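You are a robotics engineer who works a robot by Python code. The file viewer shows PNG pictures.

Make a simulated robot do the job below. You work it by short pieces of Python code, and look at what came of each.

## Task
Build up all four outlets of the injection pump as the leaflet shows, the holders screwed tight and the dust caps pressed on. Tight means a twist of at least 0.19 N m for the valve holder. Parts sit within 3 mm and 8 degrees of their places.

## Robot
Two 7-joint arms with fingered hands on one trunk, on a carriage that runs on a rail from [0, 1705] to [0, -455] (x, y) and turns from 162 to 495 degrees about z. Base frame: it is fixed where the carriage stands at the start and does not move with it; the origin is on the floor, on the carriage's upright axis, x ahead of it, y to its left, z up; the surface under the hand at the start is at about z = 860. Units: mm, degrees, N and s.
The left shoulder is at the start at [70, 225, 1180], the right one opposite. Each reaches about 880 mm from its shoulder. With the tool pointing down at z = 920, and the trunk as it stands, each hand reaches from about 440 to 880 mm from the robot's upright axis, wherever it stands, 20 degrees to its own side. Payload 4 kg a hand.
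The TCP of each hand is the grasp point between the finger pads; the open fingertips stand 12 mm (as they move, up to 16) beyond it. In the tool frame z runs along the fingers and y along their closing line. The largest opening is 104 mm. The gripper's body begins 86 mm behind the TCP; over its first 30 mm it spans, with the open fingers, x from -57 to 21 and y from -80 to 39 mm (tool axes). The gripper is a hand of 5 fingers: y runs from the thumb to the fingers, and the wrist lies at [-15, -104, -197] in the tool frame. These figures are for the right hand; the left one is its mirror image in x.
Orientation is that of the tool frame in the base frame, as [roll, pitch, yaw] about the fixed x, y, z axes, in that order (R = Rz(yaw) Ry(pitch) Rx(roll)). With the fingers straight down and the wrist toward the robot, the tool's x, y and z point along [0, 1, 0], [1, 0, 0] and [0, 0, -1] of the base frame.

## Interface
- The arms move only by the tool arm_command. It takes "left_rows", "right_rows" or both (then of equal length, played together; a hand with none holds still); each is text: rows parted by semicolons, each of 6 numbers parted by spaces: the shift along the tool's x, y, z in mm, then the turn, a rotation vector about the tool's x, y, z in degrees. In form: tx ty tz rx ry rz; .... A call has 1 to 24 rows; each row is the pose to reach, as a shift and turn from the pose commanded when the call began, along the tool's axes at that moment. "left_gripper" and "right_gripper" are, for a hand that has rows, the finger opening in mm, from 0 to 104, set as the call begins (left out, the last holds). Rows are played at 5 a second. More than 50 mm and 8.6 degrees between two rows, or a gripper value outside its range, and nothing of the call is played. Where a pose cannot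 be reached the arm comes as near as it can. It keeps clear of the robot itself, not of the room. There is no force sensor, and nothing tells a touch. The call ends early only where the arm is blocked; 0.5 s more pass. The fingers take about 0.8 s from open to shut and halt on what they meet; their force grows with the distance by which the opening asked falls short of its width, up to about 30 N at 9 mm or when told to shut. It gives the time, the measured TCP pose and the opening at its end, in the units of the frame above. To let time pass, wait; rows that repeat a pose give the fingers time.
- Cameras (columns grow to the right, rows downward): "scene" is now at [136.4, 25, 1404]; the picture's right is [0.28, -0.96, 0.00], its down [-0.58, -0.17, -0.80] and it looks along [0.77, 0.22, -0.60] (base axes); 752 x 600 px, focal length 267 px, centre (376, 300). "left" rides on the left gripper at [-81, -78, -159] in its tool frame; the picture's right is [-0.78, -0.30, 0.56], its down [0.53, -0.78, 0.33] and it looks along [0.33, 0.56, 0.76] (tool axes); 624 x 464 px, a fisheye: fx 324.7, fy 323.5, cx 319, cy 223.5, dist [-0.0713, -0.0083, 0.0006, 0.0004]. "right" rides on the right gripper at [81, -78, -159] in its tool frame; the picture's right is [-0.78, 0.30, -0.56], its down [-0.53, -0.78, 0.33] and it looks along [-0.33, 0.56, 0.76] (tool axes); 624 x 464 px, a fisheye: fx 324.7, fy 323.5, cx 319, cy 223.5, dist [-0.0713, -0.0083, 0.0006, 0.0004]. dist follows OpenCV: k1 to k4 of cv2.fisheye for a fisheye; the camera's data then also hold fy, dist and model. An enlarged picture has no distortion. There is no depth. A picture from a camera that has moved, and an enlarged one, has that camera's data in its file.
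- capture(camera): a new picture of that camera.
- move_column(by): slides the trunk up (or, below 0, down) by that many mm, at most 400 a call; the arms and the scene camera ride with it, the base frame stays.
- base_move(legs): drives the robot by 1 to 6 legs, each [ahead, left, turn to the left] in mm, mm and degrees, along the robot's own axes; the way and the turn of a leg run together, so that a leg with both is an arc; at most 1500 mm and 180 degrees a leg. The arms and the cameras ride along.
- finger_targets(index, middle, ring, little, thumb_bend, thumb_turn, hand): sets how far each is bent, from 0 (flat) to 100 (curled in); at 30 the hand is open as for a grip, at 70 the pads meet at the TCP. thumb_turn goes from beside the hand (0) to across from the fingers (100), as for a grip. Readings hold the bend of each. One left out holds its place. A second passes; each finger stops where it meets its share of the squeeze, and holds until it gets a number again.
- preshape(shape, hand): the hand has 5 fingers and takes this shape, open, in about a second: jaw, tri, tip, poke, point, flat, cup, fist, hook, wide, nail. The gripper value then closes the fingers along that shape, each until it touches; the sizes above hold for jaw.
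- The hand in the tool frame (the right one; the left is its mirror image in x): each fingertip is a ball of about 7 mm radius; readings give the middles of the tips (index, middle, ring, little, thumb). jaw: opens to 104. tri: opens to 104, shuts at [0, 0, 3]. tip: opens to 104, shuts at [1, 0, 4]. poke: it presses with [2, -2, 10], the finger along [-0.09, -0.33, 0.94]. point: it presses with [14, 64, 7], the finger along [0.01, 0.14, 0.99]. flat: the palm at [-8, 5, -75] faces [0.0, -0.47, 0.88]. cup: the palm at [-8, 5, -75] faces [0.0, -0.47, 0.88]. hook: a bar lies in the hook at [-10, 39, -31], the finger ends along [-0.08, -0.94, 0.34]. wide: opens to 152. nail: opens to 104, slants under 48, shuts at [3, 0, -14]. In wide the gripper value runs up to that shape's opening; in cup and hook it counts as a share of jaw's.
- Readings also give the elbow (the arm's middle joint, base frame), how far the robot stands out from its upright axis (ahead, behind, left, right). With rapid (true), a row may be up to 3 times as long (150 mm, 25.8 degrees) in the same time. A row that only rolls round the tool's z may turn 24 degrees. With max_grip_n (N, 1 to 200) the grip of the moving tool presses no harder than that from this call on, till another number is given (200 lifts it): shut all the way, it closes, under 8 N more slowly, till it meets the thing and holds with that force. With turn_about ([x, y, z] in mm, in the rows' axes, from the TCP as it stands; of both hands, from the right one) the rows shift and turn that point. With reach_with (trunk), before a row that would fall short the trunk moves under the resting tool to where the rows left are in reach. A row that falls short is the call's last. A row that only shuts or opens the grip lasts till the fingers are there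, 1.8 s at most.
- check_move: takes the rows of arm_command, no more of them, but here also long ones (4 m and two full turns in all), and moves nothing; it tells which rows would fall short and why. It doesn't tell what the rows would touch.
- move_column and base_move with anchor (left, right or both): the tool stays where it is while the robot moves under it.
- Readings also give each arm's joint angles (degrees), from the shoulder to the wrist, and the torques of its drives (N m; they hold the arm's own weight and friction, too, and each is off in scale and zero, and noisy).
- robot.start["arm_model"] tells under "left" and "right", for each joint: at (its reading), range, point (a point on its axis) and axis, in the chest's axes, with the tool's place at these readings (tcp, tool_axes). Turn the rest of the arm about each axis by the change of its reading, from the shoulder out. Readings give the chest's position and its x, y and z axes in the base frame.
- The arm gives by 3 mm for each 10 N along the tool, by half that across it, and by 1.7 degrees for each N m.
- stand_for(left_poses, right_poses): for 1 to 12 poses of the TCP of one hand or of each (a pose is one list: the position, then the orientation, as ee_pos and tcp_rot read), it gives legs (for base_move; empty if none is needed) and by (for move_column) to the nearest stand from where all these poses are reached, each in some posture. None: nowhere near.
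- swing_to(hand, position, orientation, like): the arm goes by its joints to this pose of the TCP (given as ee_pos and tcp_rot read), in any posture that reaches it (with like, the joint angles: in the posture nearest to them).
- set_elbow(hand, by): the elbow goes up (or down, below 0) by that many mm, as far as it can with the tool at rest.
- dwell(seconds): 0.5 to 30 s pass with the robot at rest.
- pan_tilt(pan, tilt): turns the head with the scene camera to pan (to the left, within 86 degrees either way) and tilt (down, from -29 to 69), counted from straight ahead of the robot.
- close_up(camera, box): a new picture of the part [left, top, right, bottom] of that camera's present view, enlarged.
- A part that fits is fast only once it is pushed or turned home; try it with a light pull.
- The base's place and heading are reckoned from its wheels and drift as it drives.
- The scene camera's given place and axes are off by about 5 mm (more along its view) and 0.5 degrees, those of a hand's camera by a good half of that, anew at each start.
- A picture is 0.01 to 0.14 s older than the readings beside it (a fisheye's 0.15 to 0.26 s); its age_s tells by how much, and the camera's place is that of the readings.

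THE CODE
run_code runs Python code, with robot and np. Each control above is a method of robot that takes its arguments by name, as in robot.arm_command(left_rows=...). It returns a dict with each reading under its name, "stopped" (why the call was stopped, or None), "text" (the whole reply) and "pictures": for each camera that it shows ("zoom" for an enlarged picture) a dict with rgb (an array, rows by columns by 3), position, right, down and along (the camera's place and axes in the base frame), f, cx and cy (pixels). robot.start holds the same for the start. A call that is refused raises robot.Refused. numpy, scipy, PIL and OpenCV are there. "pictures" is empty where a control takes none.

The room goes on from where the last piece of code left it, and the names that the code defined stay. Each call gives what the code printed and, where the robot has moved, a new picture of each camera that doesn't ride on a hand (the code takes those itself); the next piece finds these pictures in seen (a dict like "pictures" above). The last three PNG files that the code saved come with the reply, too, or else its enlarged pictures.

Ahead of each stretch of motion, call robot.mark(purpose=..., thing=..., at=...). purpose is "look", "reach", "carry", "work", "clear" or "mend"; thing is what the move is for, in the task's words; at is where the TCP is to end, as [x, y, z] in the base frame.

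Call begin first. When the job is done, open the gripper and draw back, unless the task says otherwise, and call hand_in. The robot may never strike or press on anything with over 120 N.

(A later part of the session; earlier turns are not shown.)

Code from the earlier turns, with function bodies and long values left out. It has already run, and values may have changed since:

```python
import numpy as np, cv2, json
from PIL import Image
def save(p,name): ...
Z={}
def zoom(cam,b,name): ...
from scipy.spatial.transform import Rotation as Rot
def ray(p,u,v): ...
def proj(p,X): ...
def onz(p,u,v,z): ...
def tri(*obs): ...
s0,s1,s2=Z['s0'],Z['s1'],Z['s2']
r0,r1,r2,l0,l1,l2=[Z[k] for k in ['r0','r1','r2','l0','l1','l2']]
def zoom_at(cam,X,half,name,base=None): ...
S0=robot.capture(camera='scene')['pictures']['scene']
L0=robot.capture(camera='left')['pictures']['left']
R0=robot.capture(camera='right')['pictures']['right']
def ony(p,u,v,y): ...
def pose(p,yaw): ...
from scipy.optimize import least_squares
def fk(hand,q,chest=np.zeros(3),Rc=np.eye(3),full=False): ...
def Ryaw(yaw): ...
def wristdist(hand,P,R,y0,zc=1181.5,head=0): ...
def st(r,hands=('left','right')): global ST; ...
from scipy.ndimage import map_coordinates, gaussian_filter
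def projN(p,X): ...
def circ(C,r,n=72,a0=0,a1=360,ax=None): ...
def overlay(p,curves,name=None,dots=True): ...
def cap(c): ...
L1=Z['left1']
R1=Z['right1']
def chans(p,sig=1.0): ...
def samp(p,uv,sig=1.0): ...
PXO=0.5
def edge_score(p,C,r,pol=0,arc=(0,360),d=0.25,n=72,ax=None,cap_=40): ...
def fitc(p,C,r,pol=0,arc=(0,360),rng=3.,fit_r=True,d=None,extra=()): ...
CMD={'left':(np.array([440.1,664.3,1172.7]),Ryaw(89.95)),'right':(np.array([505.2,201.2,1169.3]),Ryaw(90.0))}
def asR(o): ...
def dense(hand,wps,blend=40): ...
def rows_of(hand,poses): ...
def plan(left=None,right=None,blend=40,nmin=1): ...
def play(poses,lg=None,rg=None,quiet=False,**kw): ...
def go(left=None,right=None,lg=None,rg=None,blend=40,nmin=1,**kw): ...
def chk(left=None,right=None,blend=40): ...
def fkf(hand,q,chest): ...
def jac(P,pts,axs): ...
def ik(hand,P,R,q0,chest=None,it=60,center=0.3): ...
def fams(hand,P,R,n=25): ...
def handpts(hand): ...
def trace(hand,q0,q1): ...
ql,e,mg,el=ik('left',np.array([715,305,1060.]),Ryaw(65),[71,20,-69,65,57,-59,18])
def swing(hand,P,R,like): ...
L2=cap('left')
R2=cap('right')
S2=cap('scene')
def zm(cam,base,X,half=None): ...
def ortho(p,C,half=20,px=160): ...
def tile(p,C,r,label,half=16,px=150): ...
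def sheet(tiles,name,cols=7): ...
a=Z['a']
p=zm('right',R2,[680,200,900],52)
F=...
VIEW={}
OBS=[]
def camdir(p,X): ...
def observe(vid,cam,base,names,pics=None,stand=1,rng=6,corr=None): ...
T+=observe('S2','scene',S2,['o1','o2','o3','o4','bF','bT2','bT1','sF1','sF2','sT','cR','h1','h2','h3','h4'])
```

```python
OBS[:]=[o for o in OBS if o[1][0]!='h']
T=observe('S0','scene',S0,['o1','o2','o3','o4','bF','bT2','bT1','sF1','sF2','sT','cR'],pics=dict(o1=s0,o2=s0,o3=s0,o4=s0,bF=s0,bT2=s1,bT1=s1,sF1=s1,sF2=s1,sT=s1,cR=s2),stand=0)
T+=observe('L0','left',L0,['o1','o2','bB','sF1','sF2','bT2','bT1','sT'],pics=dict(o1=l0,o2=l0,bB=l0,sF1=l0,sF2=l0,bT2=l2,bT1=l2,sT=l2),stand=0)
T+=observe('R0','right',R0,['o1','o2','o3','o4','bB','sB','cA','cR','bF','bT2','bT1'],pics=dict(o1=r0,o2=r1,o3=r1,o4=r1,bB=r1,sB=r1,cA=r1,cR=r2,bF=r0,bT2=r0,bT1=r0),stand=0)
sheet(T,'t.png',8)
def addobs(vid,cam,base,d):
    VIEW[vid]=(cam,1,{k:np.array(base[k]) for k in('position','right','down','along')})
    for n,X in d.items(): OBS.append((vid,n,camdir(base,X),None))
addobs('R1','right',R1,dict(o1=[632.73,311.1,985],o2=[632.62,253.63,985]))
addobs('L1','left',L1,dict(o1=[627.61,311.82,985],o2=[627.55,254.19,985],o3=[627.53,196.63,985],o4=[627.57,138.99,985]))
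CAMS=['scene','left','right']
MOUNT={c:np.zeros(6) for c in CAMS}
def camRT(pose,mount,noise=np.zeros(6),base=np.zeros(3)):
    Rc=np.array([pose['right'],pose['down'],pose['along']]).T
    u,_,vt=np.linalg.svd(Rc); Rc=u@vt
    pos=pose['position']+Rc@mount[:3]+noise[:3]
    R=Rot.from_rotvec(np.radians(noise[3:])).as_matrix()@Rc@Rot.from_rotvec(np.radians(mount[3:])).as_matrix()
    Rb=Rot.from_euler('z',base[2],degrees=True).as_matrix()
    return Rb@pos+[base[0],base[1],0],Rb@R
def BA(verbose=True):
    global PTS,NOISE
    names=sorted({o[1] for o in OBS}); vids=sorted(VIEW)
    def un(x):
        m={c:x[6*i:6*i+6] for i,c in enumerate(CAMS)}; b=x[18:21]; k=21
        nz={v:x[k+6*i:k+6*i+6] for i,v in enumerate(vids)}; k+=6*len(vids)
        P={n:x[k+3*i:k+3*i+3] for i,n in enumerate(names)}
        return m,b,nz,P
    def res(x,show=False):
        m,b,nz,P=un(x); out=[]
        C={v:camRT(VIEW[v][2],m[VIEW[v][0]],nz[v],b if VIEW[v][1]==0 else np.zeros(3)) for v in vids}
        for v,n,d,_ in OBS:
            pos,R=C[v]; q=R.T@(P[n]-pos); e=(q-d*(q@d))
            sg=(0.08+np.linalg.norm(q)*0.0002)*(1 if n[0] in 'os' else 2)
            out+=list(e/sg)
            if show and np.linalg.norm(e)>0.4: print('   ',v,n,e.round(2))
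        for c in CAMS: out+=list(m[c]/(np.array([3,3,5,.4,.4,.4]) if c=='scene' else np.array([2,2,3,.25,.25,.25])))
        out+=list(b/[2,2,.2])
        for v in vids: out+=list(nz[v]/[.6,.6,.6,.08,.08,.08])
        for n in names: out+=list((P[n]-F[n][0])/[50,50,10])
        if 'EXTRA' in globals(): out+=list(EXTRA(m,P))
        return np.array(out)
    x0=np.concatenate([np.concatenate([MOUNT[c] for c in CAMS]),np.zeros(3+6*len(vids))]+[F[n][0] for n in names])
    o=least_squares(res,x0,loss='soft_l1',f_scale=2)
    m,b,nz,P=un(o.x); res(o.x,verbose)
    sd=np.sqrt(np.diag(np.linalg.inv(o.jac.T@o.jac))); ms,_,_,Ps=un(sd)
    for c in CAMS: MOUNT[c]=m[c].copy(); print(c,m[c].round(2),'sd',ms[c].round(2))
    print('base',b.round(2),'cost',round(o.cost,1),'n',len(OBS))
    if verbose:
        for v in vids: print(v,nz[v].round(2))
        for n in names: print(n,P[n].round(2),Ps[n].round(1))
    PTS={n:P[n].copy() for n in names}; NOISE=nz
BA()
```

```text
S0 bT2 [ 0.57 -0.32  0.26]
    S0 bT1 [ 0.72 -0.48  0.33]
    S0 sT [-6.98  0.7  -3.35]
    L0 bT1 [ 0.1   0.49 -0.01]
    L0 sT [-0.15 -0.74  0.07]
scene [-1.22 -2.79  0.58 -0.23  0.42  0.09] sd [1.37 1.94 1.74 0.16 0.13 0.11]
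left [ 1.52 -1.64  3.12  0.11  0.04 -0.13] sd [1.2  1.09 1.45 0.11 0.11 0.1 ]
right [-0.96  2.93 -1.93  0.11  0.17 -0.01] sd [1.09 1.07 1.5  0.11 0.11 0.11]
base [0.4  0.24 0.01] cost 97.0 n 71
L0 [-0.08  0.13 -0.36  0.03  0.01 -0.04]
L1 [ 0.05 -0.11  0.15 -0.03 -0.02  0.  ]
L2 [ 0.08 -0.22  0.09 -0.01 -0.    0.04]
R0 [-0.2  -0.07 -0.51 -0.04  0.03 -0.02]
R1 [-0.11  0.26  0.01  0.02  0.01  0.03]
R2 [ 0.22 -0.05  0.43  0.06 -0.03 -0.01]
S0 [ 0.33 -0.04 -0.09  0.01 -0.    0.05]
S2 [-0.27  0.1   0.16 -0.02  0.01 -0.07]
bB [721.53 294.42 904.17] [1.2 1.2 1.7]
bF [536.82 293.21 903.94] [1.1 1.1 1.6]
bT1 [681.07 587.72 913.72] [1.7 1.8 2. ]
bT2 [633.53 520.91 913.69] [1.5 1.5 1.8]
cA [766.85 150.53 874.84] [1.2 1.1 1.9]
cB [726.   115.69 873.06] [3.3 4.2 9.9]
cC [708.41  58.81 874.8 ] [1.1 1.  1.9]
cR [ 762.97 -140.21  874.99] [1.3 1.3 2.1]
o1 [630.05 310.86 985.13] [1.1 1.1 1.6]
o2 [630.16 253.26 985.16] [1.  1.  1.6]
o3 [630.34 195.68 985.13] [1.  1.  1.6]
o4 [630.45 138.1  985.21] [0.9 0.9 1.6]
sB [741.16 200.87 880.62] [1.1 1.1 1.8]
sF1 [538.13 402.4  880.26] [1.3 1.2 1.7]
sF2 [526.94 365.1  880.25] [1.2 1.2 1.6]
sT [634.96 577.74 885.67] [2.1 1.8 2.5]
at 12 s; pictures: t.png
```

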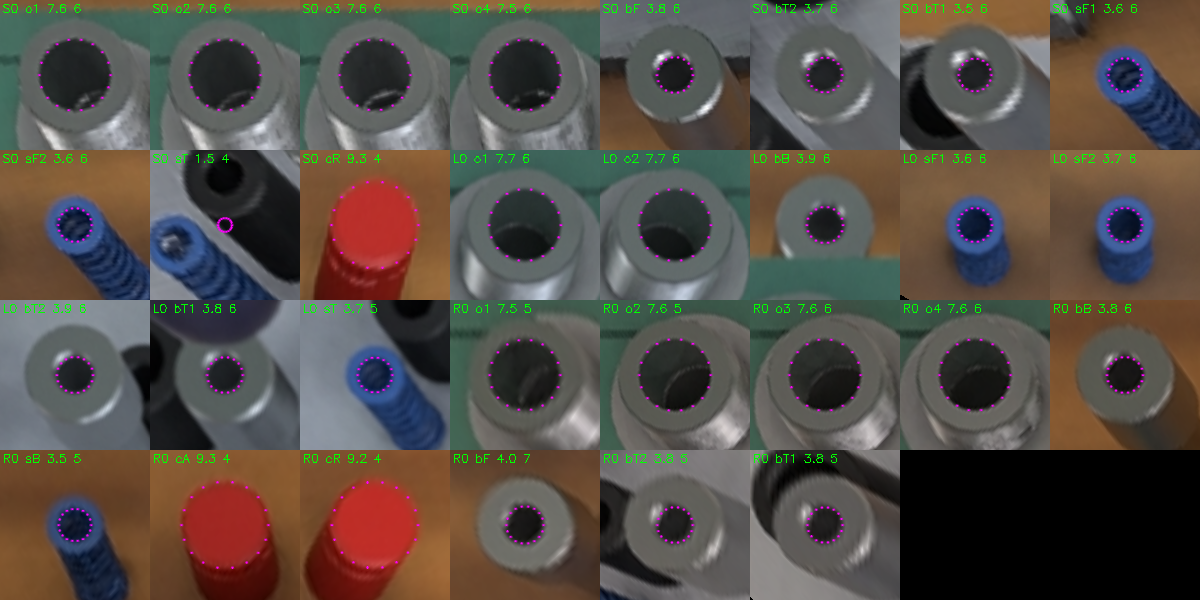

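```python
OBS[:]=[o for o in OBS if not(o[0]=='S0' and o[1]=='sT')]
BA(False)
for n in PTS: F[n]=(PTS[n].copy(),)+F[n][1:]
print({n:PTS[n].round(1).tolist() for n in PTS})
def corr(p,cam,noise=np.zeros(6)):
    pos,R=camRT(p,MOUNT[cam],noise); q=dict(p); q.update(position=pos,right=R[:,0],down=R[:,1],along=R[:,2],cam=cam); return q
def toolcam(p,hand,mount=True):
    """the picture with its camera given in the tool frame"""
    s=1 if hand=='right' else -1
    q=dict(p); q.update(NOM[hand])
    return corr(q,hand) if mount else q
def nomest(hand,items):
    ps=[];Rs=[]
    for p,P,R in items:
        ps.append(R.T@(p['position']-P)); Rs.append(R.T@np.array([p['right'],p['down'],p['along']]).T)
    print(np.round(ps,1)); print(Rot.from_matrix(Rs).as_rotvec(degrees=True).round(2))
    return np.mean(ps,0),Rot.from_matrix(Rs).mean().as_matrix()
nomest('left',[(L0,np.array([439.7,444.4,1172.1]),Ryaw(90)),(L1,np.array([440.1,664.3,1172.7]),Ryaw(90)),(L2,*CMD['left'])])
nomest('right',[(R0,np.array([505.2,-18.6,1168.7]),Ryaw(90)),(R1,np.array([505.2,201.2,1169.3]),Ryaw(90)),(R2,*CMD['right'])])
Rn=Ryaw(90).T@np.array([L0['right'],L0['down'],L0['along']]).T
Rr=Ryaw(90).T@np.array([R0['right'],R0['down'],R0['along']]).T
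NOM={'left':dict(position=np.array([-81.,-78,-159]),right=Rn[:,0],down=Rn[:,1],along=Rn[:,2]),'right':dict(position=np.array([81.,-78,-159]),right=Rr[:,0],down=Rr[:,1],along=Rr[:,2])}
def sphere(p,C,r,n=40):
    return circ(C,r,n,ax=np.array(C)-p['position'])
ims=[]
for h,base in (('left',L2),('right',R2)):
    tips=np.array(ST[h+'_fingertips']); print(tips)
    for i in (0,4):
        p=zm(h,toolcam(base,h),tips[i],35); q=toolcam(p,h); q0=toolcam(p,h,False)
        ims.append(overlay(q,[projN(q,np.vstack([sphere(q,t,7) for t in tips])),projN(q0,np.vstack([sphere(q0,t,7) for t in tips]))]))
sheet(ims,'t.png',2)
```

```text
scene [-2.6  -1.29 -0.37 -0.1   0.51  0.1 ] sd [1.36 1.84 1.73 0.16 0.13 0.11]
left [ 1.23 -1.4   3.    0.07  0.05 -0.17] sd [1.19 1.08 1.45 0.11 0.11 0.1 ]
right [-0.8   3.13 -2.41  0.13  0.15 -0.02] sd [1.08 1.06 1.5  0.11 0.11 0.11]
base [ 0.15  0.74 -0.03] cost 9.1 n 70
{'bB': [721.6, 294.8, 903.9], 'bF': [536.6, 293.6, 903.8], 'bT1': [680.7, 587.9, 914.0], 'bT2': [633.2, 521.2, 913.9], 'cA': [767.0, 150.7, 874.4], 'cB': [726.0, 116.0, 873.1], 'cC': [708.5, 58.8, 874.4], 'cR': [763.5, -140.9, 874.3], 'o1': [629.9, 311.3, 985.0], 'o2': [630.1, 253.6, 985.0], 'o3': [630.3, 195.9, 984.9], 'o4': [630.4, 138.2, 985.0], 'sB': [741.3, 201.2, 880.3], 'sF1': [537.8, 402.7, 880.3], 'sF2': [526.7, 365.4, 880.2], 'sT': [630.7, 575.9, 890.3]}
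[[ -81.3  -78.4 -160.7]
 [ -81.8  -78.2 -159.1]
 [ -79.5  -78.7 -160.6]]
[[ -38.56  -38.55 -143.57]
 [ -38.58  -38.48 -143.54]
 [ -38.4   -38.48 -143.61]]
[[  81.4  -78.3 -161.8]
 [  80.9  -78.6 -159.8]
 [  80.7  -78.8 -160.2]]
[[-38.5   38.53 143.58]
 [-38.59  38.56 143.74]
 [-38.71  38.63 143.34]]
[[ -8.5  58.2   3.8]
 [  8.9  59.3   3.7]
 [ 25.5  -7.4 -55.2]
 [ 35.7  -8.6 -61.9]
 [  0.  -60.3   2.3]]
[[  6.2  58.3   2.9]
 [-11.6  58.8   3.9]
 [-27.7  58.5   0.2]
 [-42.8  57.  -18.9]
 [ -0.7 -59.2   1.7]]
at 12 s; pictures: t.png
```

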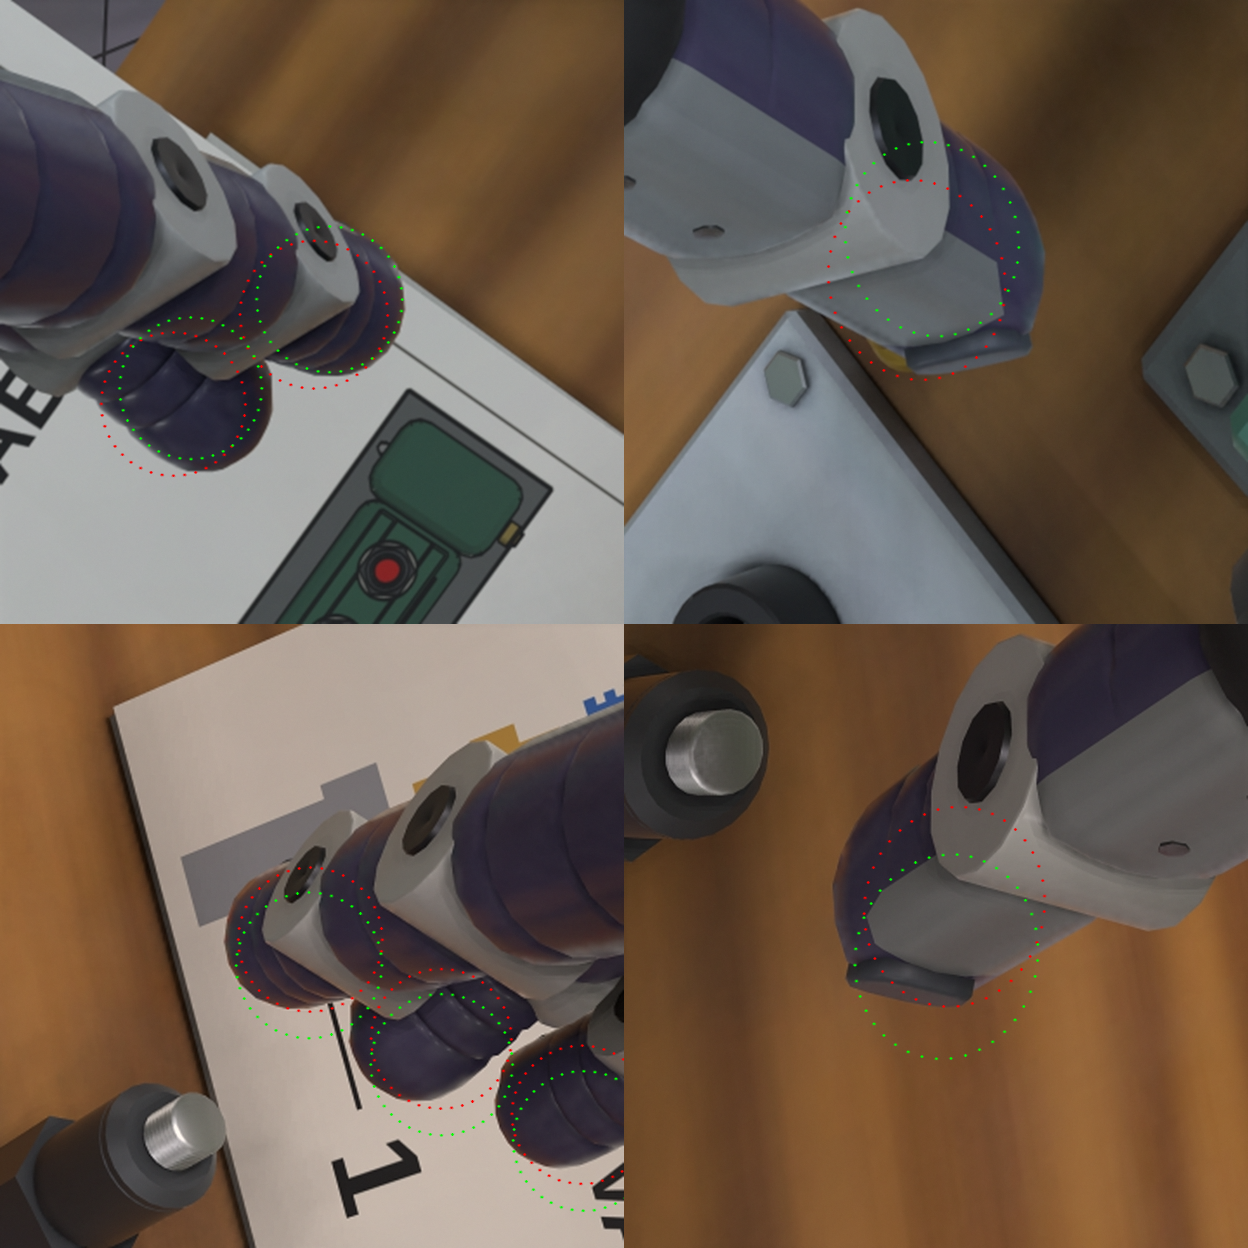

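```python
NOM['left']['position']=np.array([-80.9,-78.5,-160.2]); NOM['right']['position']=np.array([80.9,-78.5,-160.2])
def side(p,C,z0,z1,half=25,s=10,grid=True):
    """picture laid on the upright plane through C that faces the camera, s px per mm"""
    C=np.array(C,float); d=C-p['position']; d[2]=0; d/=np.linalg.norm(d); e=np.array([d[1],-d[0],0])
    W=int(2*half*s);H=int((z1-z0)*s)
    a=(np.arange(W)+.5)/s-half; z=z1-(np.arange(H)+.5)/s
    X=np.array([C[0],C[1],0])+a[None,:,None]*e+z[:,None,None]*np.array([0,0,1.])
    uv=projN(p,X)
    im=np.stack([map_coordinates(np.asarray(p['rgb'],float)[...,i],[uv[...,1]-PXO,uv[...,0]-PXO],order=1) for i in range(3)],-1).astype(np.uint8)
    im=np.ascontiguousarray(im)
    q=dict(p=p,C=C,e=e,d=d,half=half,z1=z1,s=s)
    if grid:
        for zz in range(int(np.ceil(z0/5)*5),int(z1)+1,5):
            y=int((z1-zz)*s); cv2.line(im,(0,y),(8,y),(0,255,0),1); cv2.putText(im,str(zz),(9,y+4),0,0.35,(0,255,0),1)
    return im,q
def sdraw(im,q,X,col=(255,0,255)):
    o=q['p']['position']; D=np.atleast_2d(X)-o; t=((q['C']-o)@q['d'])/(D@q['d']); Y=o+D*t[:,None]
    for a,z in zip((Y-q['C'])@q['e'],Y[:,2]):
        cv2.circle(im,(int(16*((a+q['half'])*q['s']-.5)),int(16*((q['z1']-z)*q['s']-.5))),12,col,-1,cv2.LINE_AA,4)
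def showmodel(p,C,prof,z0,z1,half=20,s=9,ax=None):
    im,q=side(p,C,z0,z1,half,s); a=np.array([0,0,1.]) if ax is None else np.array(ax)/np.linalg.norm(ax)
    for dz,r in prof: sdraw(im,q,circ(np.array(C)+dz*a,r,24,ax=a))
    return im
def hcat(ims,name):
    H=max(i.shape[0] for i in ims); Image.fromarray(np.hstack([np.pad(i,((0,H-i.shape[0]),(0,4),(0,0))) for i in ims])).save(name)
BARREL=[(0,10),(-1,10.5),(-12,10.5),(-44,7.25)]
VALVE=[(0,2.75),(-8,7),(-16,7),(-30,3.25)]
pb=corr(zm('scene',S2,PTS['bF']),'scene',NOISE['S2']); pr=corr(zm('right',R2,PTS['bF']),'right',NOISE['R2'])
pv=corr(zm('scene',S2,[577,412,880]),'scene',NOISE['S2']); 
Vf=tri((corr(s1,'scene',NOISE['S0']),450,331),(corr(l0,'left',NOISE['L0']),298,502)); print(Vf)
hcat([showmodel(pb,PTS['bF'],BARREL,845,920),showmodel(pr,PTS['bF'],BARREL,845,920),showmodel(pv,Vf[0],VALVE,845,920),showmodel(corr(zm('scene',S2,PTS['o2']),'scene',NOISE['S2']),PTS['o2'],[(0,7.6),(-1,12.7),(-10,12.7),(-10,19)],945,1020,25)],'t.png')
```

```text
(array([579.8, 410.9, 890.1]), [0.3, 0.3])
at 12 s; pictures: t.png
```

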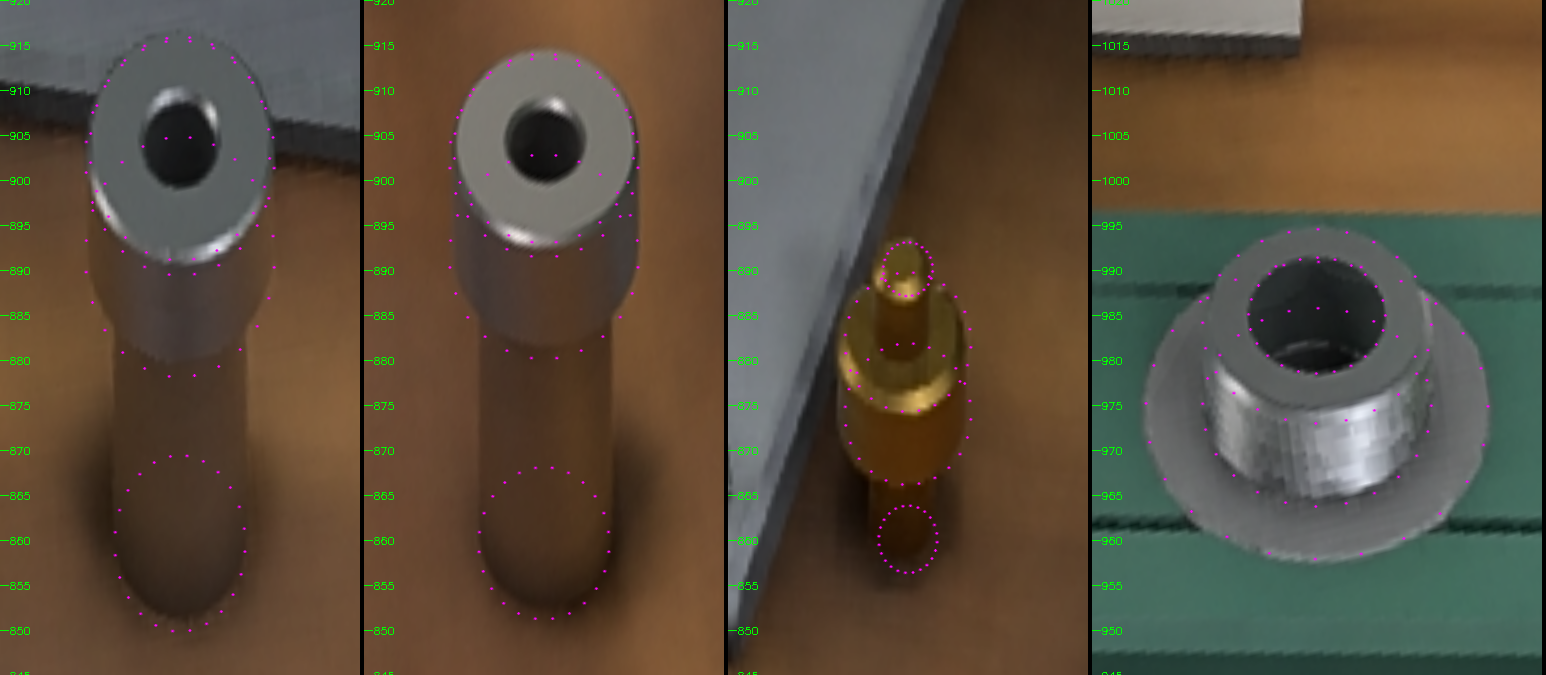

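```python
BARREL=[(0,9.7),(-0.7,10.3),(-10.5,10.3),(-43,7.4)]
robot.mark(purpose='reach',thing='barrel behind the pump',at=[721.6,294.8,902.5])
r=go(left=[([721.6,294.8,945],65,35),([721.6,294.8,902.5],65,14)],lg=40,blend=0)
print(r['left_fingertips'])
L3=cap('left'); save(L3,'left.png')
p=zm('left',toolcam(L3,'left'),[0,0,8],60); q=toolcam(p,'left')
overlay(q,[circ([0,0,-1.5],9.7,24),circ([0,0,-1.5],3.7,24),np.vstack([sphere(q,t,7) for t in r['left_fingertips']])],'a.png')
```

```text
t 14.1 stopped None chest [-0.3, 220.8, 1178.2]
left [722.4, 294.8, 902.5] [-179.9, 0.2, 64.9] w 40.5 q [73.6, 21.4, -73.9, 65.5, 60.5, -57.2, 19.8] elb [383.7, 552.0, 1093.1]
  left cmd [721.6 294.8 902.5] read-cmd [0.8 0.  0. ] [-0.14  0.18 -0.1 ] w 40.5 rows 8
[[-8.1, 27.0, 3.8], [8.1, 26.6, 3.5], [25.5, -7.4, -55.2], [35.7, -8.6, -61.9], [-0.7, -28.2, 3.2]]
at 14 s; pictures: scene, left.png, a.png
```

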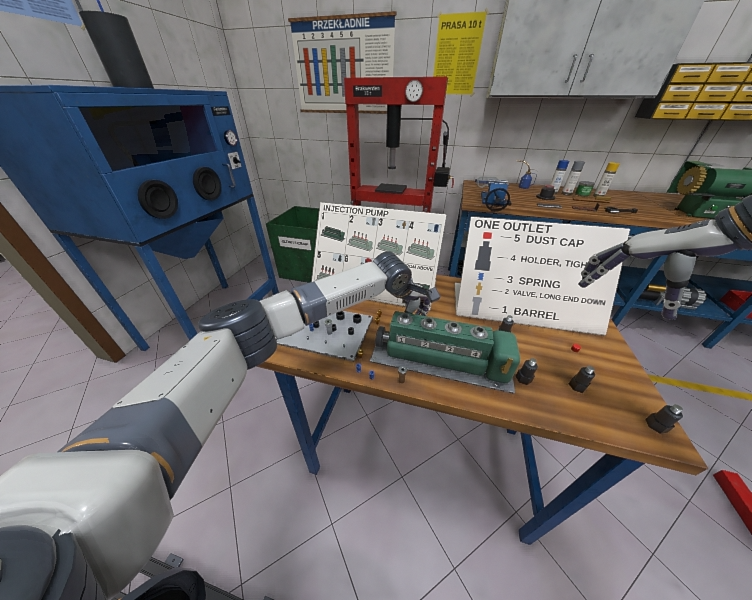

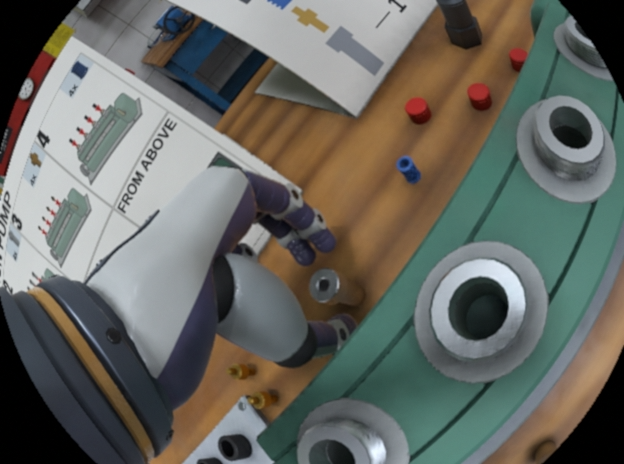

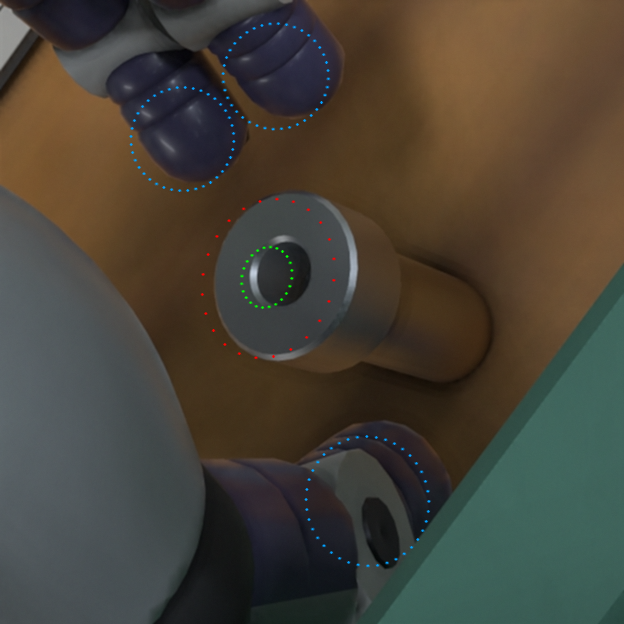

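```python
def obs2(vid,cam,names,rng=3):
    base=cap(cam)
    VIEW[vid]=(cam,1,{k:np.array(base[k]) for k in('position','right','down','along')})
    tiles=[]
    for n in names:
        C,r,pol=F[n]; bc=corr(base,cam)
        dist=np.linalg.norm(np.array(C)-base['position'])
        p=zm(cam,bc,C,None if cam=='scene' else max(45,1.8*r*325/dist))
        if p is None: continue
        q=corr(p,cam); C2,r2,s=fitc(q,C,r,pol,rng=rng)
        OBS[:]=[o for o in OBS if not(o[0]==vid and o[1]==n)]
        OBS.append((vid,n,camdir(q,C2),None))
        tiles.append(tile(q,C2,r2,f'{n} {r2:.1f} {s:.0f}')); print(n,(C2-C).round(2),round(r2,2),round(s,1))
    return tiles
T=obs2('L3','left',['o2','o3','bB','sB','cA','cB'])
sheet(T,'t.png',6); BA(False); print(NOISE['L3'].round(2))
for n in PTS: F[n]=(PTS[n].copy(),)+F[n][1:]
print({n:PTS[n].round(1).tolist() for n in PTS})
P,R=CMD['left']; print(R.T@(L3['position']-P))
```

```text
o2 [ 0.28 -1.89  0.  ] 7.54 9.6
o3 [ 0.22 -0.93  0.  ] 7.49 6.8
bB [-0.19 -2.03  0.  ] 3.92 5.2
sB [-0.45 -1.39  0.  ] 3.61 5.5
cA [-0.48 -1.12  0.  ] 9.3 3.8
cB [-0.01 -1.2   0.  ] 9.39 3.5
scene [-2.99 -1.23 -1.93 -0.08  0.52  0.08] sd [1.33 1.82 1.67 0.15 0.12 0.11]
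left [ 0.34 -0.7   2.06  0.09  0.06 -0.19] sd [1.12 1.04 1.38 0.11 0.1  0.1 ]
right [-0.52  3.34 -3.53  0.13  0.16 -0.03] sd [1.05 1.04 1.49 0.11 0.1  0.11]
base [ 0.16  0.36 -0.03] cost 11.9 n 76
[-0.18  0.83  0.51 -0.02 -0.01 -0.  ]
{'bB': [721.6, 294.8, 904.0], 'bF': [536.2, 293.6, 903.8], 'bT1': [680.6, 588.5, 914.1], 'bT2': [633.1, 521.7, 913.9], 'cA': [767.2, 150.4, 874.5], 'cB': [725.8, 115.9, 874.0], 'cC': [708.5, 58.3, 874.5], 'cR': [763.6, -141.8, 874.6], 'o1': [629.8, 311.3, 985.3], 'o2': [630.0, 253.5, 985.2], 'o3': [630.1, 195.8, 985.2], 'o4': [630.3, 137.9, 985.2], 'sB': [741.4, 201.0, 880.2], 'sF1': [537.5, 402.9, 880.3], 'sF2': [526.3, 365.5, 880.2], 'sT': [630.4, 576.4, 890.4]}
[ -80.18067026  -76.59007845 -160.4       ]
at 14 s; pictures: t.png
```

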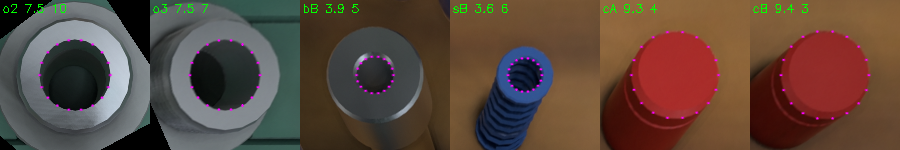

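```python
def grip(hand,w,n=None):
    kw={'max_grip_n':n} if n else {}
    r=play({hand:[CMD[hand]]},**{hand[0]+'g':w},quiet=True,**kw); print(r[hand+'_fingertips'],r[hand+'_bend']); return r
r=grip('left',0,12)
L4=cap('left')
p=zm('left',toolcam(L4,'left'),[0,0,12],60); q=toolcam(p,'left')
overlay(q,[circ([0,0,-1.5],9.7,24),circ([0,0,-1.5],3.7,24),circ([0,0,41.5],7.4,24),np.vstack([sphere(q,t,7) for t in r['left_fingertips']])],'a.png')
```

```text
t 16.1 stopped None chest [-0.3, 220.9, 1178.2]
  left cmd [721.6 294.8 902.5] read-cmd [0.1 1.2 0.4] [-0.14  0.18 -0.1 ] w 12.3 rows 1
[[-8.6, 11.4, 3.4], [8.6, 12.6, 4.6], [25.0, -6.0, -59.9], [36.0, -7.4, -65.5], [1.1, -15.3, 2.4]] [66.0, 66.0, 98.0, 99.0, 63.0, 100.0]
at 16 s; pictures: scene, a.png
```

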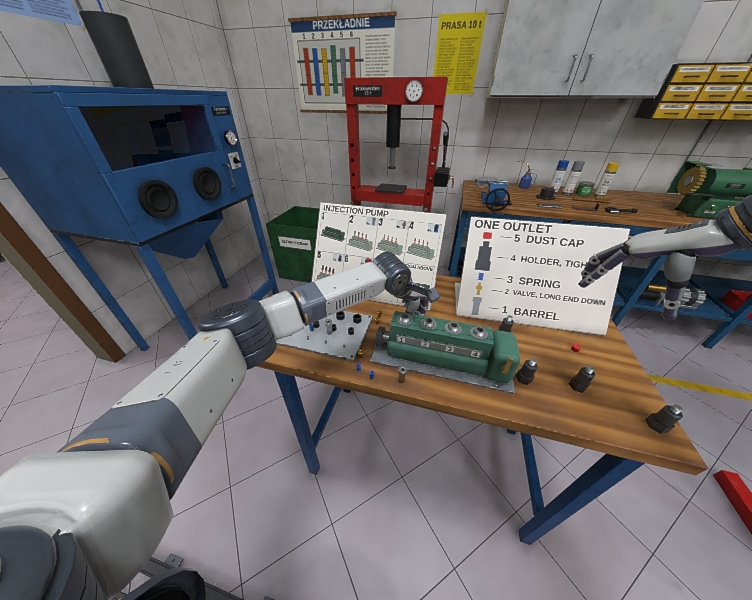

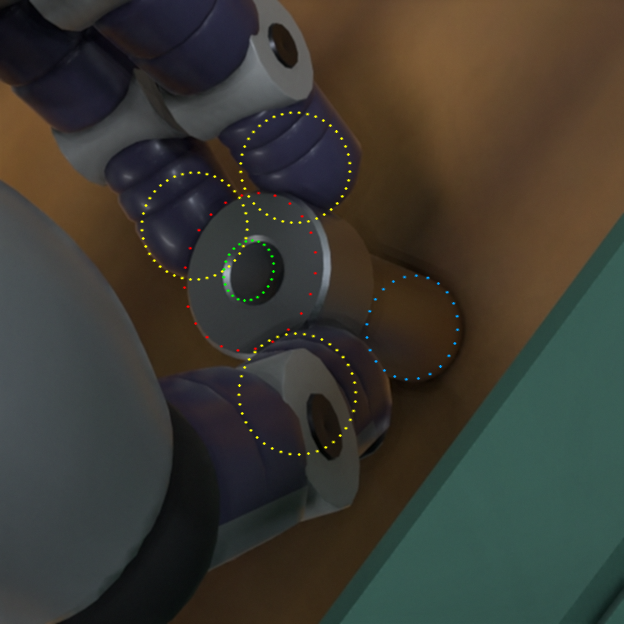

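```python
robot.mark(purpose='carry',thing='barrel to outlet 4',at=[630.3,137.9,1033])
r=go(left=[([721.6,294.8,1050],65,35),([630.3,137.9,1050],65),([630.3,137.9,1033],65,12)],blend=[60,14])
def views(X,hand='left',half=50,cams=('left','right','scene')):
    V={}
    for c in cams:
        b=corr(cap(c),c); p=zm(c,b,X,half if c==hand else None)
        if p is not None: V[c]=corr(p,c)
    return V
V=views([630.3,137.9,1005],half=60)
hcat([V[c]['rgb'] for c in V],'t.png')
```

```text
t 18.8 stopped None chest [-0.8, 220.2, 1179.2]
left [630.2, 137.2, 1032.1] [-179.9, 0.1, 64.9] w 12.3 q [85.8, 8.8, -75.0, 78.4, 57.8, -75.8, 43.6] elb [409.8, 477.0, 1160.8]
  left cmd [ 630.3  137.9 1033. ] read-cmd [-0.1 -0.7 -0.9] [-0.05  0.13 -0.1 ] w 12.3 rows 11
at 19 s; pictures: scene
```

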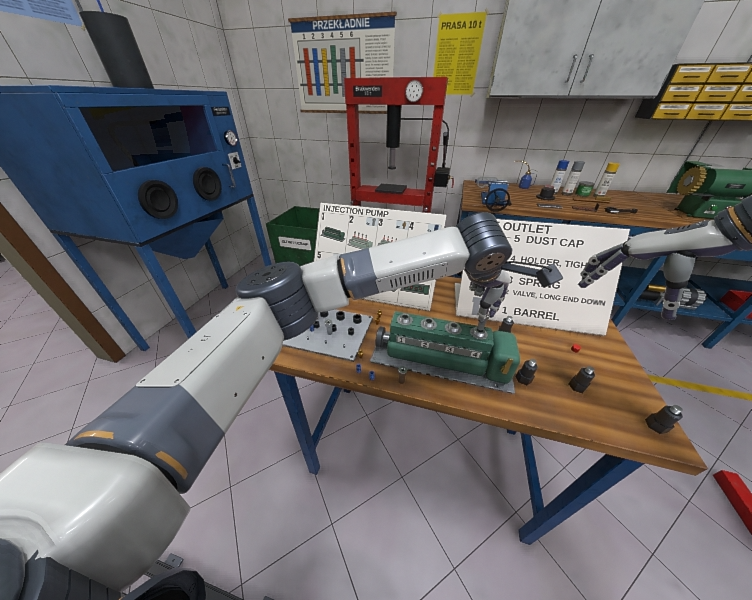

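```python
O=PTS['o4']
ims=[showmodel(V[c],O,[(0,7.6),(0,12.2)],965,1045,22,9) for c in V]
hcat(ims,'u.png'); save(V['left'],'a.png')
```

```text
at 19 s; pictures: u.png, a.png
```

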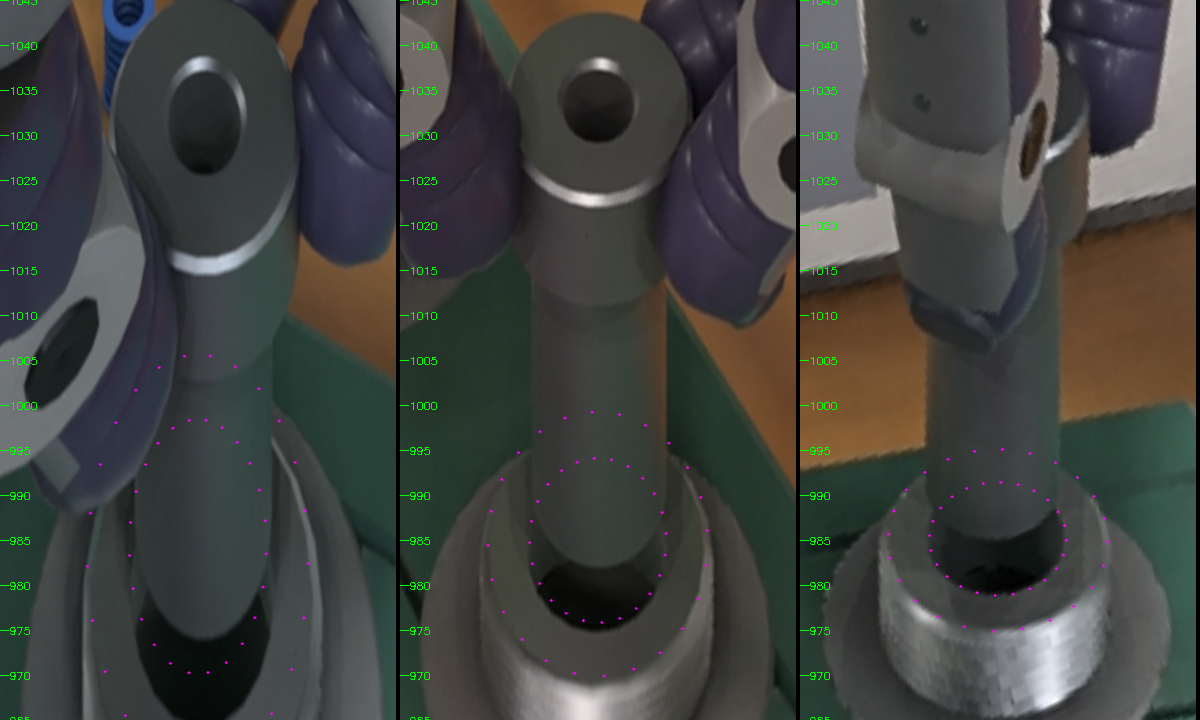

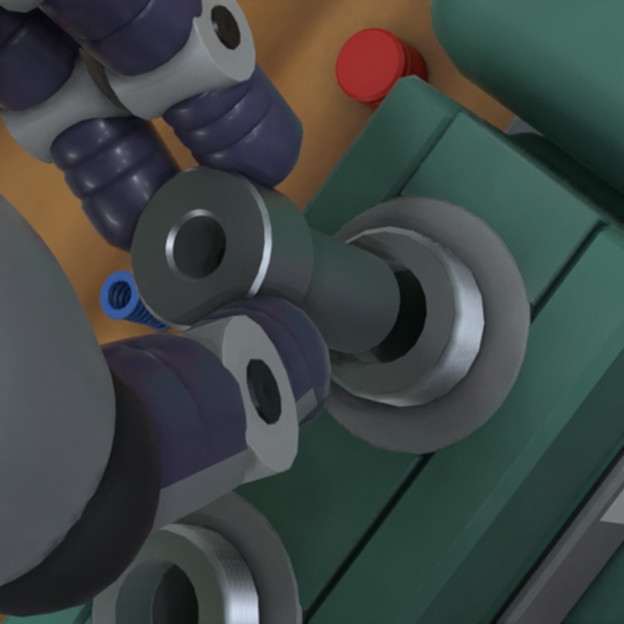

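```python
import time
V2=views([630.3,137.9,1005],half=60)
print([(V[c]['age_s'],V2[c]['age_s'],(V[c]['position']-V2[c]['position']).round(2)) for c in V])
hcat([showmodel(V2[c],O,[(0,7.6),(0,12.2)],960,1045,22,9) for c in V2],'u.png')
```

```text
[(0.169, 0.169, array([0., 0., 0.])), (0.23, 0.23, array([0., 0., 0.])), (0.047, 0.047, array([0., 0., 0.]))]
at 19 s; pictures: u.png
```

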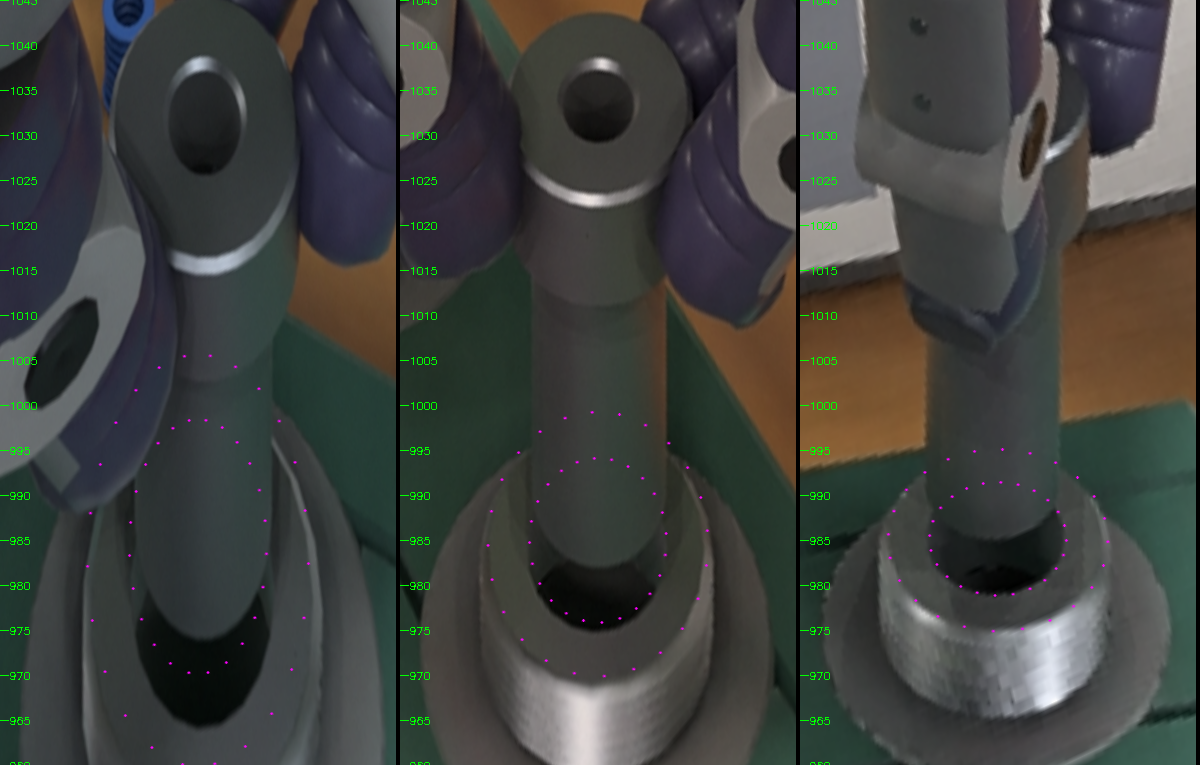

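```python
q4=q
q5=toolcam(V2['left'],'left')
for qq in (q4,q5):
    C,r_,s=fitc(qq,[0,0,-1.5],3.8,1,rng=3); print(C.round(2),r_,s)
P,R=CMD['left']; raw=cap('left'); print('cam vs cmd',R.T@(raw['position']-P))
def cmdcam(p,hand,mount=True):
    P,R=CMD[hand]; q=dict(p); N=NOM[hand]
    q.update(position=P+R@N['position'],right=R@N['right'],down=R@N['down'],along=R@N['along'])
    return corr(q,hand) if mount else q
qc=cmdcam(V2['left'],'left')
for qq in (V2['left'],qc):
    C,r_,s=fitc(qq,O+[0,0,-9.5],19,0,arc=(-150,-200),rng=4,fit_r=False,extra=[(9.5,7.6,1,(160,240))]); print((C-O).round(2),s)
overlay(qc,[circ(O,7.6),circ(O,12.3),circ(O-[0,0,9.5],19),circ(P+[0,0,1.5],9.7),circ(P-[0,0,41.5],7.4)],'a.png')
```

```text
[-1.03 -1.01 -1.5 ] 3.9527859552415046 4.494267687235961
[-1.1  -1.48 -1.5 ] 3.944331151300889 4.569302241065192
cam vs cmd [ -82.02895247  -77.71429056 -161.        ]
[-2.38 -1.42 -9.5 ] 6.249015241277711
[-2.65 -0.17 -9.5 ] 6.336669779053523
at 19 s; pictures: a.png
```

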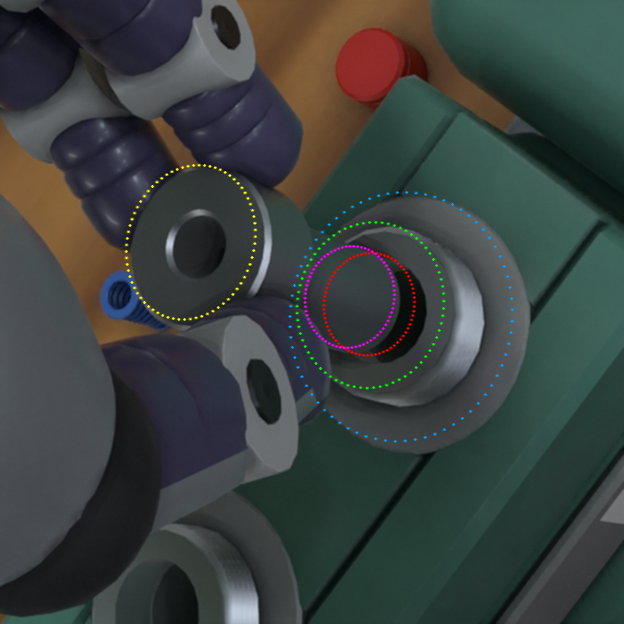

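```python
r=robot.dwell(seconds=0.5); st(r,['left'])
V3=views([630.3,137.9,1005],half=60)
print([(V3[c]['age_s'],(V3[c]['position']-V2[c]['position']).round(2)) for c in V])
V3['left']=cmdcam(V3['left'],'left')
hcat([showmodel(V3[c],O,[(0,7.6),(0,12.2)],960,1045,22,9) for c in V3],'u.png')
```

```text
t 19.3 stopped None chest [-0.7, 220.2, 1179.2]
left [630.2, 137.1, 1031.8] [-179.9, 0.2, 64.9] w 12.3 q [85.8, 8.8, -75.0, 78.5, 57.8, -75.8, 43.6] elb [409.8, 477.0, 1160.8]
[(0.179, array([-0. ,  0.1, -0.2])), (0.24, array([ 0.2, -0.1, -0.1])), (0.024, array([ 0.2, -0. , -0.1]))]
at 19 s; pictures: scene, u.png
```

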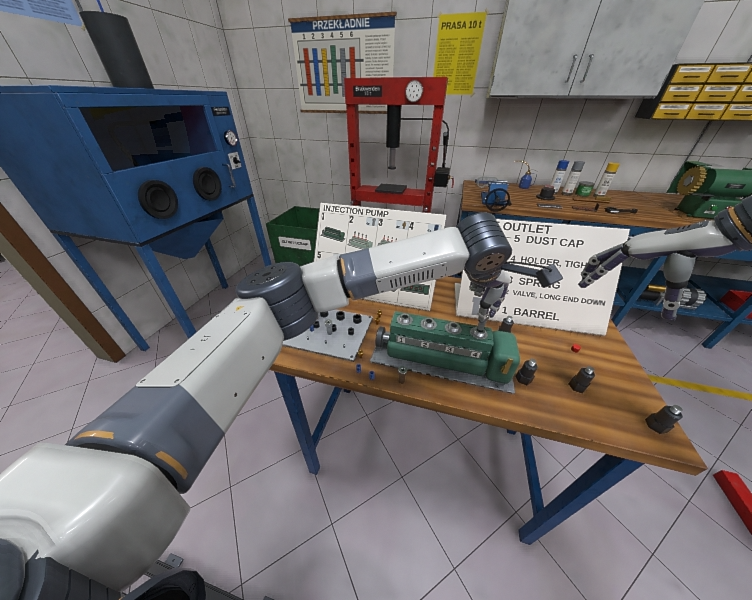

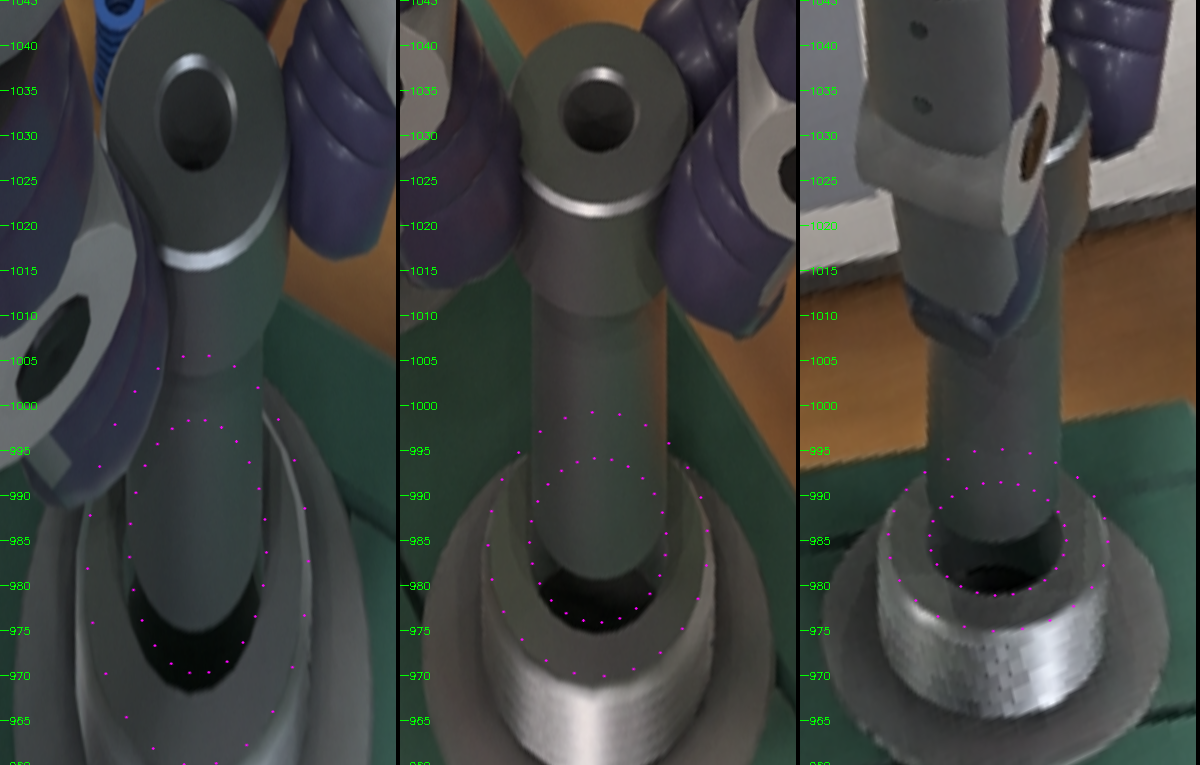

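```python
def hold(poses,k=2):
    return {h:list(p)+[p[-1]]*k for h,p in poses.items()}
def go(left=None,right=None,lg=None,rg=None,blend=40,nmin=1,settle=0,**kw):
    poses,n=plan(left,right,blend,nmin); return play(hold(poses,settle),lg,rg,**kw)
robot.mark(purpose='carry',thing='barrel into outlet 4',at=[630.3,137.9,992.5])
tq0=np.array(ST['left_joint torques'])
r=go(left=[([630.3,137.9,1022],65,4),([630.3,137.9,998],65,8),([630.3,137.9,992.5],65,4)],blend=0,settle=1)
print(r['left_fingertips'],np.array(r['left_joint torques'])-tq0)
V=views([630.3,137.9,990],half=60); V['left']=cmdcam(V['left'],'left')
hcat([showmodel(V[c],O,[(0,12.2),(10.5,9.7),(10.5,3.8)],960,1020,22,9) for c in V],'u.png')
```

```text
t 21.2 stopped None chest [-1.0, 222.6, 1178.9]
left [632.0, 137.7, 998.4] [179.7, 0.2, 65.0] w 13.7 q [82.4, 9.3, -76.3, 79.0, 54.7, -73.1, 44.4] elb [410.0, 480.3, 1138.8]
  left cmd [630.3 137.9 992.5] read-cmd [ 1.7 -0.2  5.9] [-0.31 -0.19  0.  ] w 13.7 rows 9
[[-8.4, 6.5, 1.2], [7.6, 12.2, 2.7], [25.3, -4.7, -66.2], [37.7, -6.2, -69.7], [1.1, -12.2, 0.8]] [-8.8  -2.65 -5.07  0.79  1.21 -0.79 -0.05]
at 21 s; pictures: scene, u.png
```

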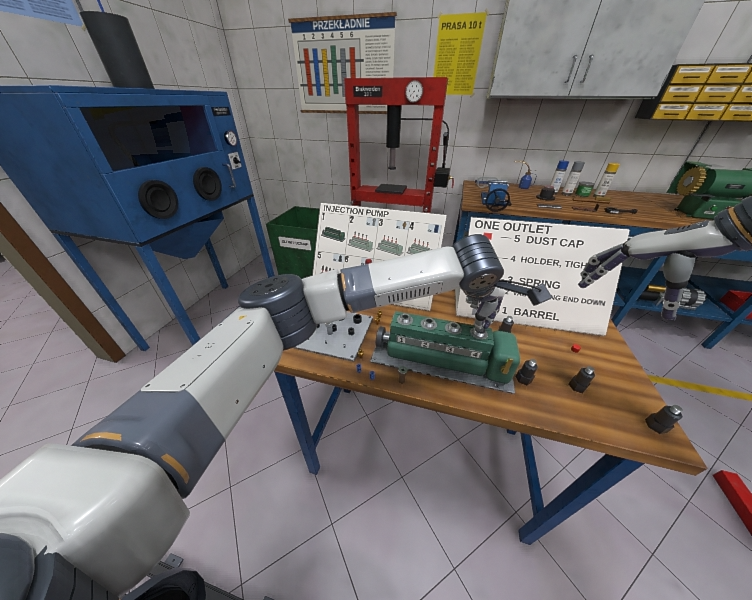

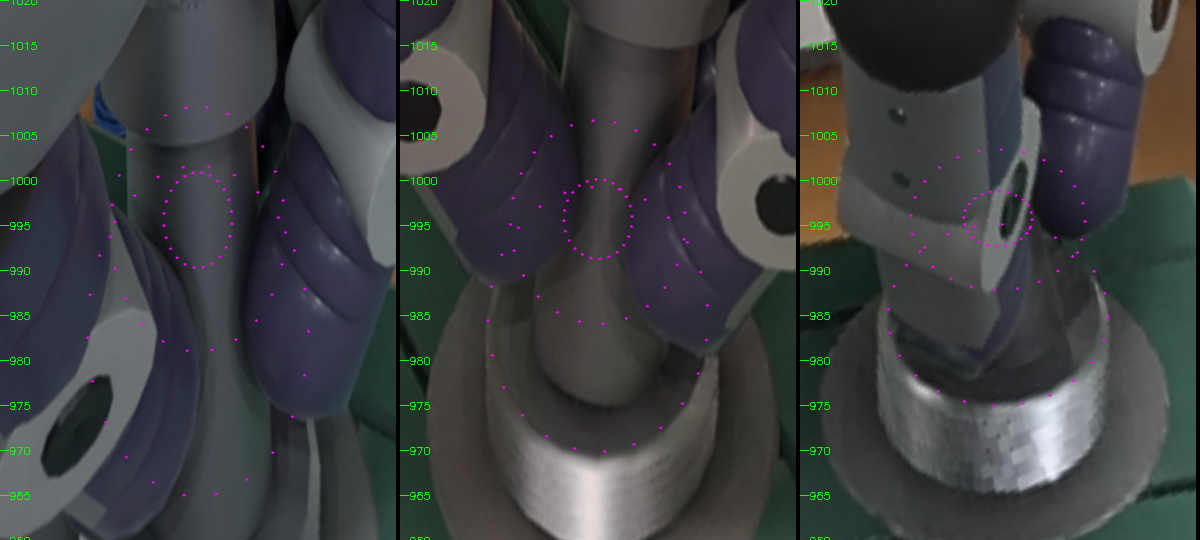

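```python
V=views([630.3,137.9,1010],half=75); V['left']=cmdcam(V['left'],'left')
hcat([showmodel(V[c],O,[(0,12.2),(0,7.6)],960,1055,22,9) for c in V],'u.png'); save(V['left'],'a.png'); save(V['right'],'b.png')
```

```text
at 21 s; pictures: u.png, a.png, b.png
```

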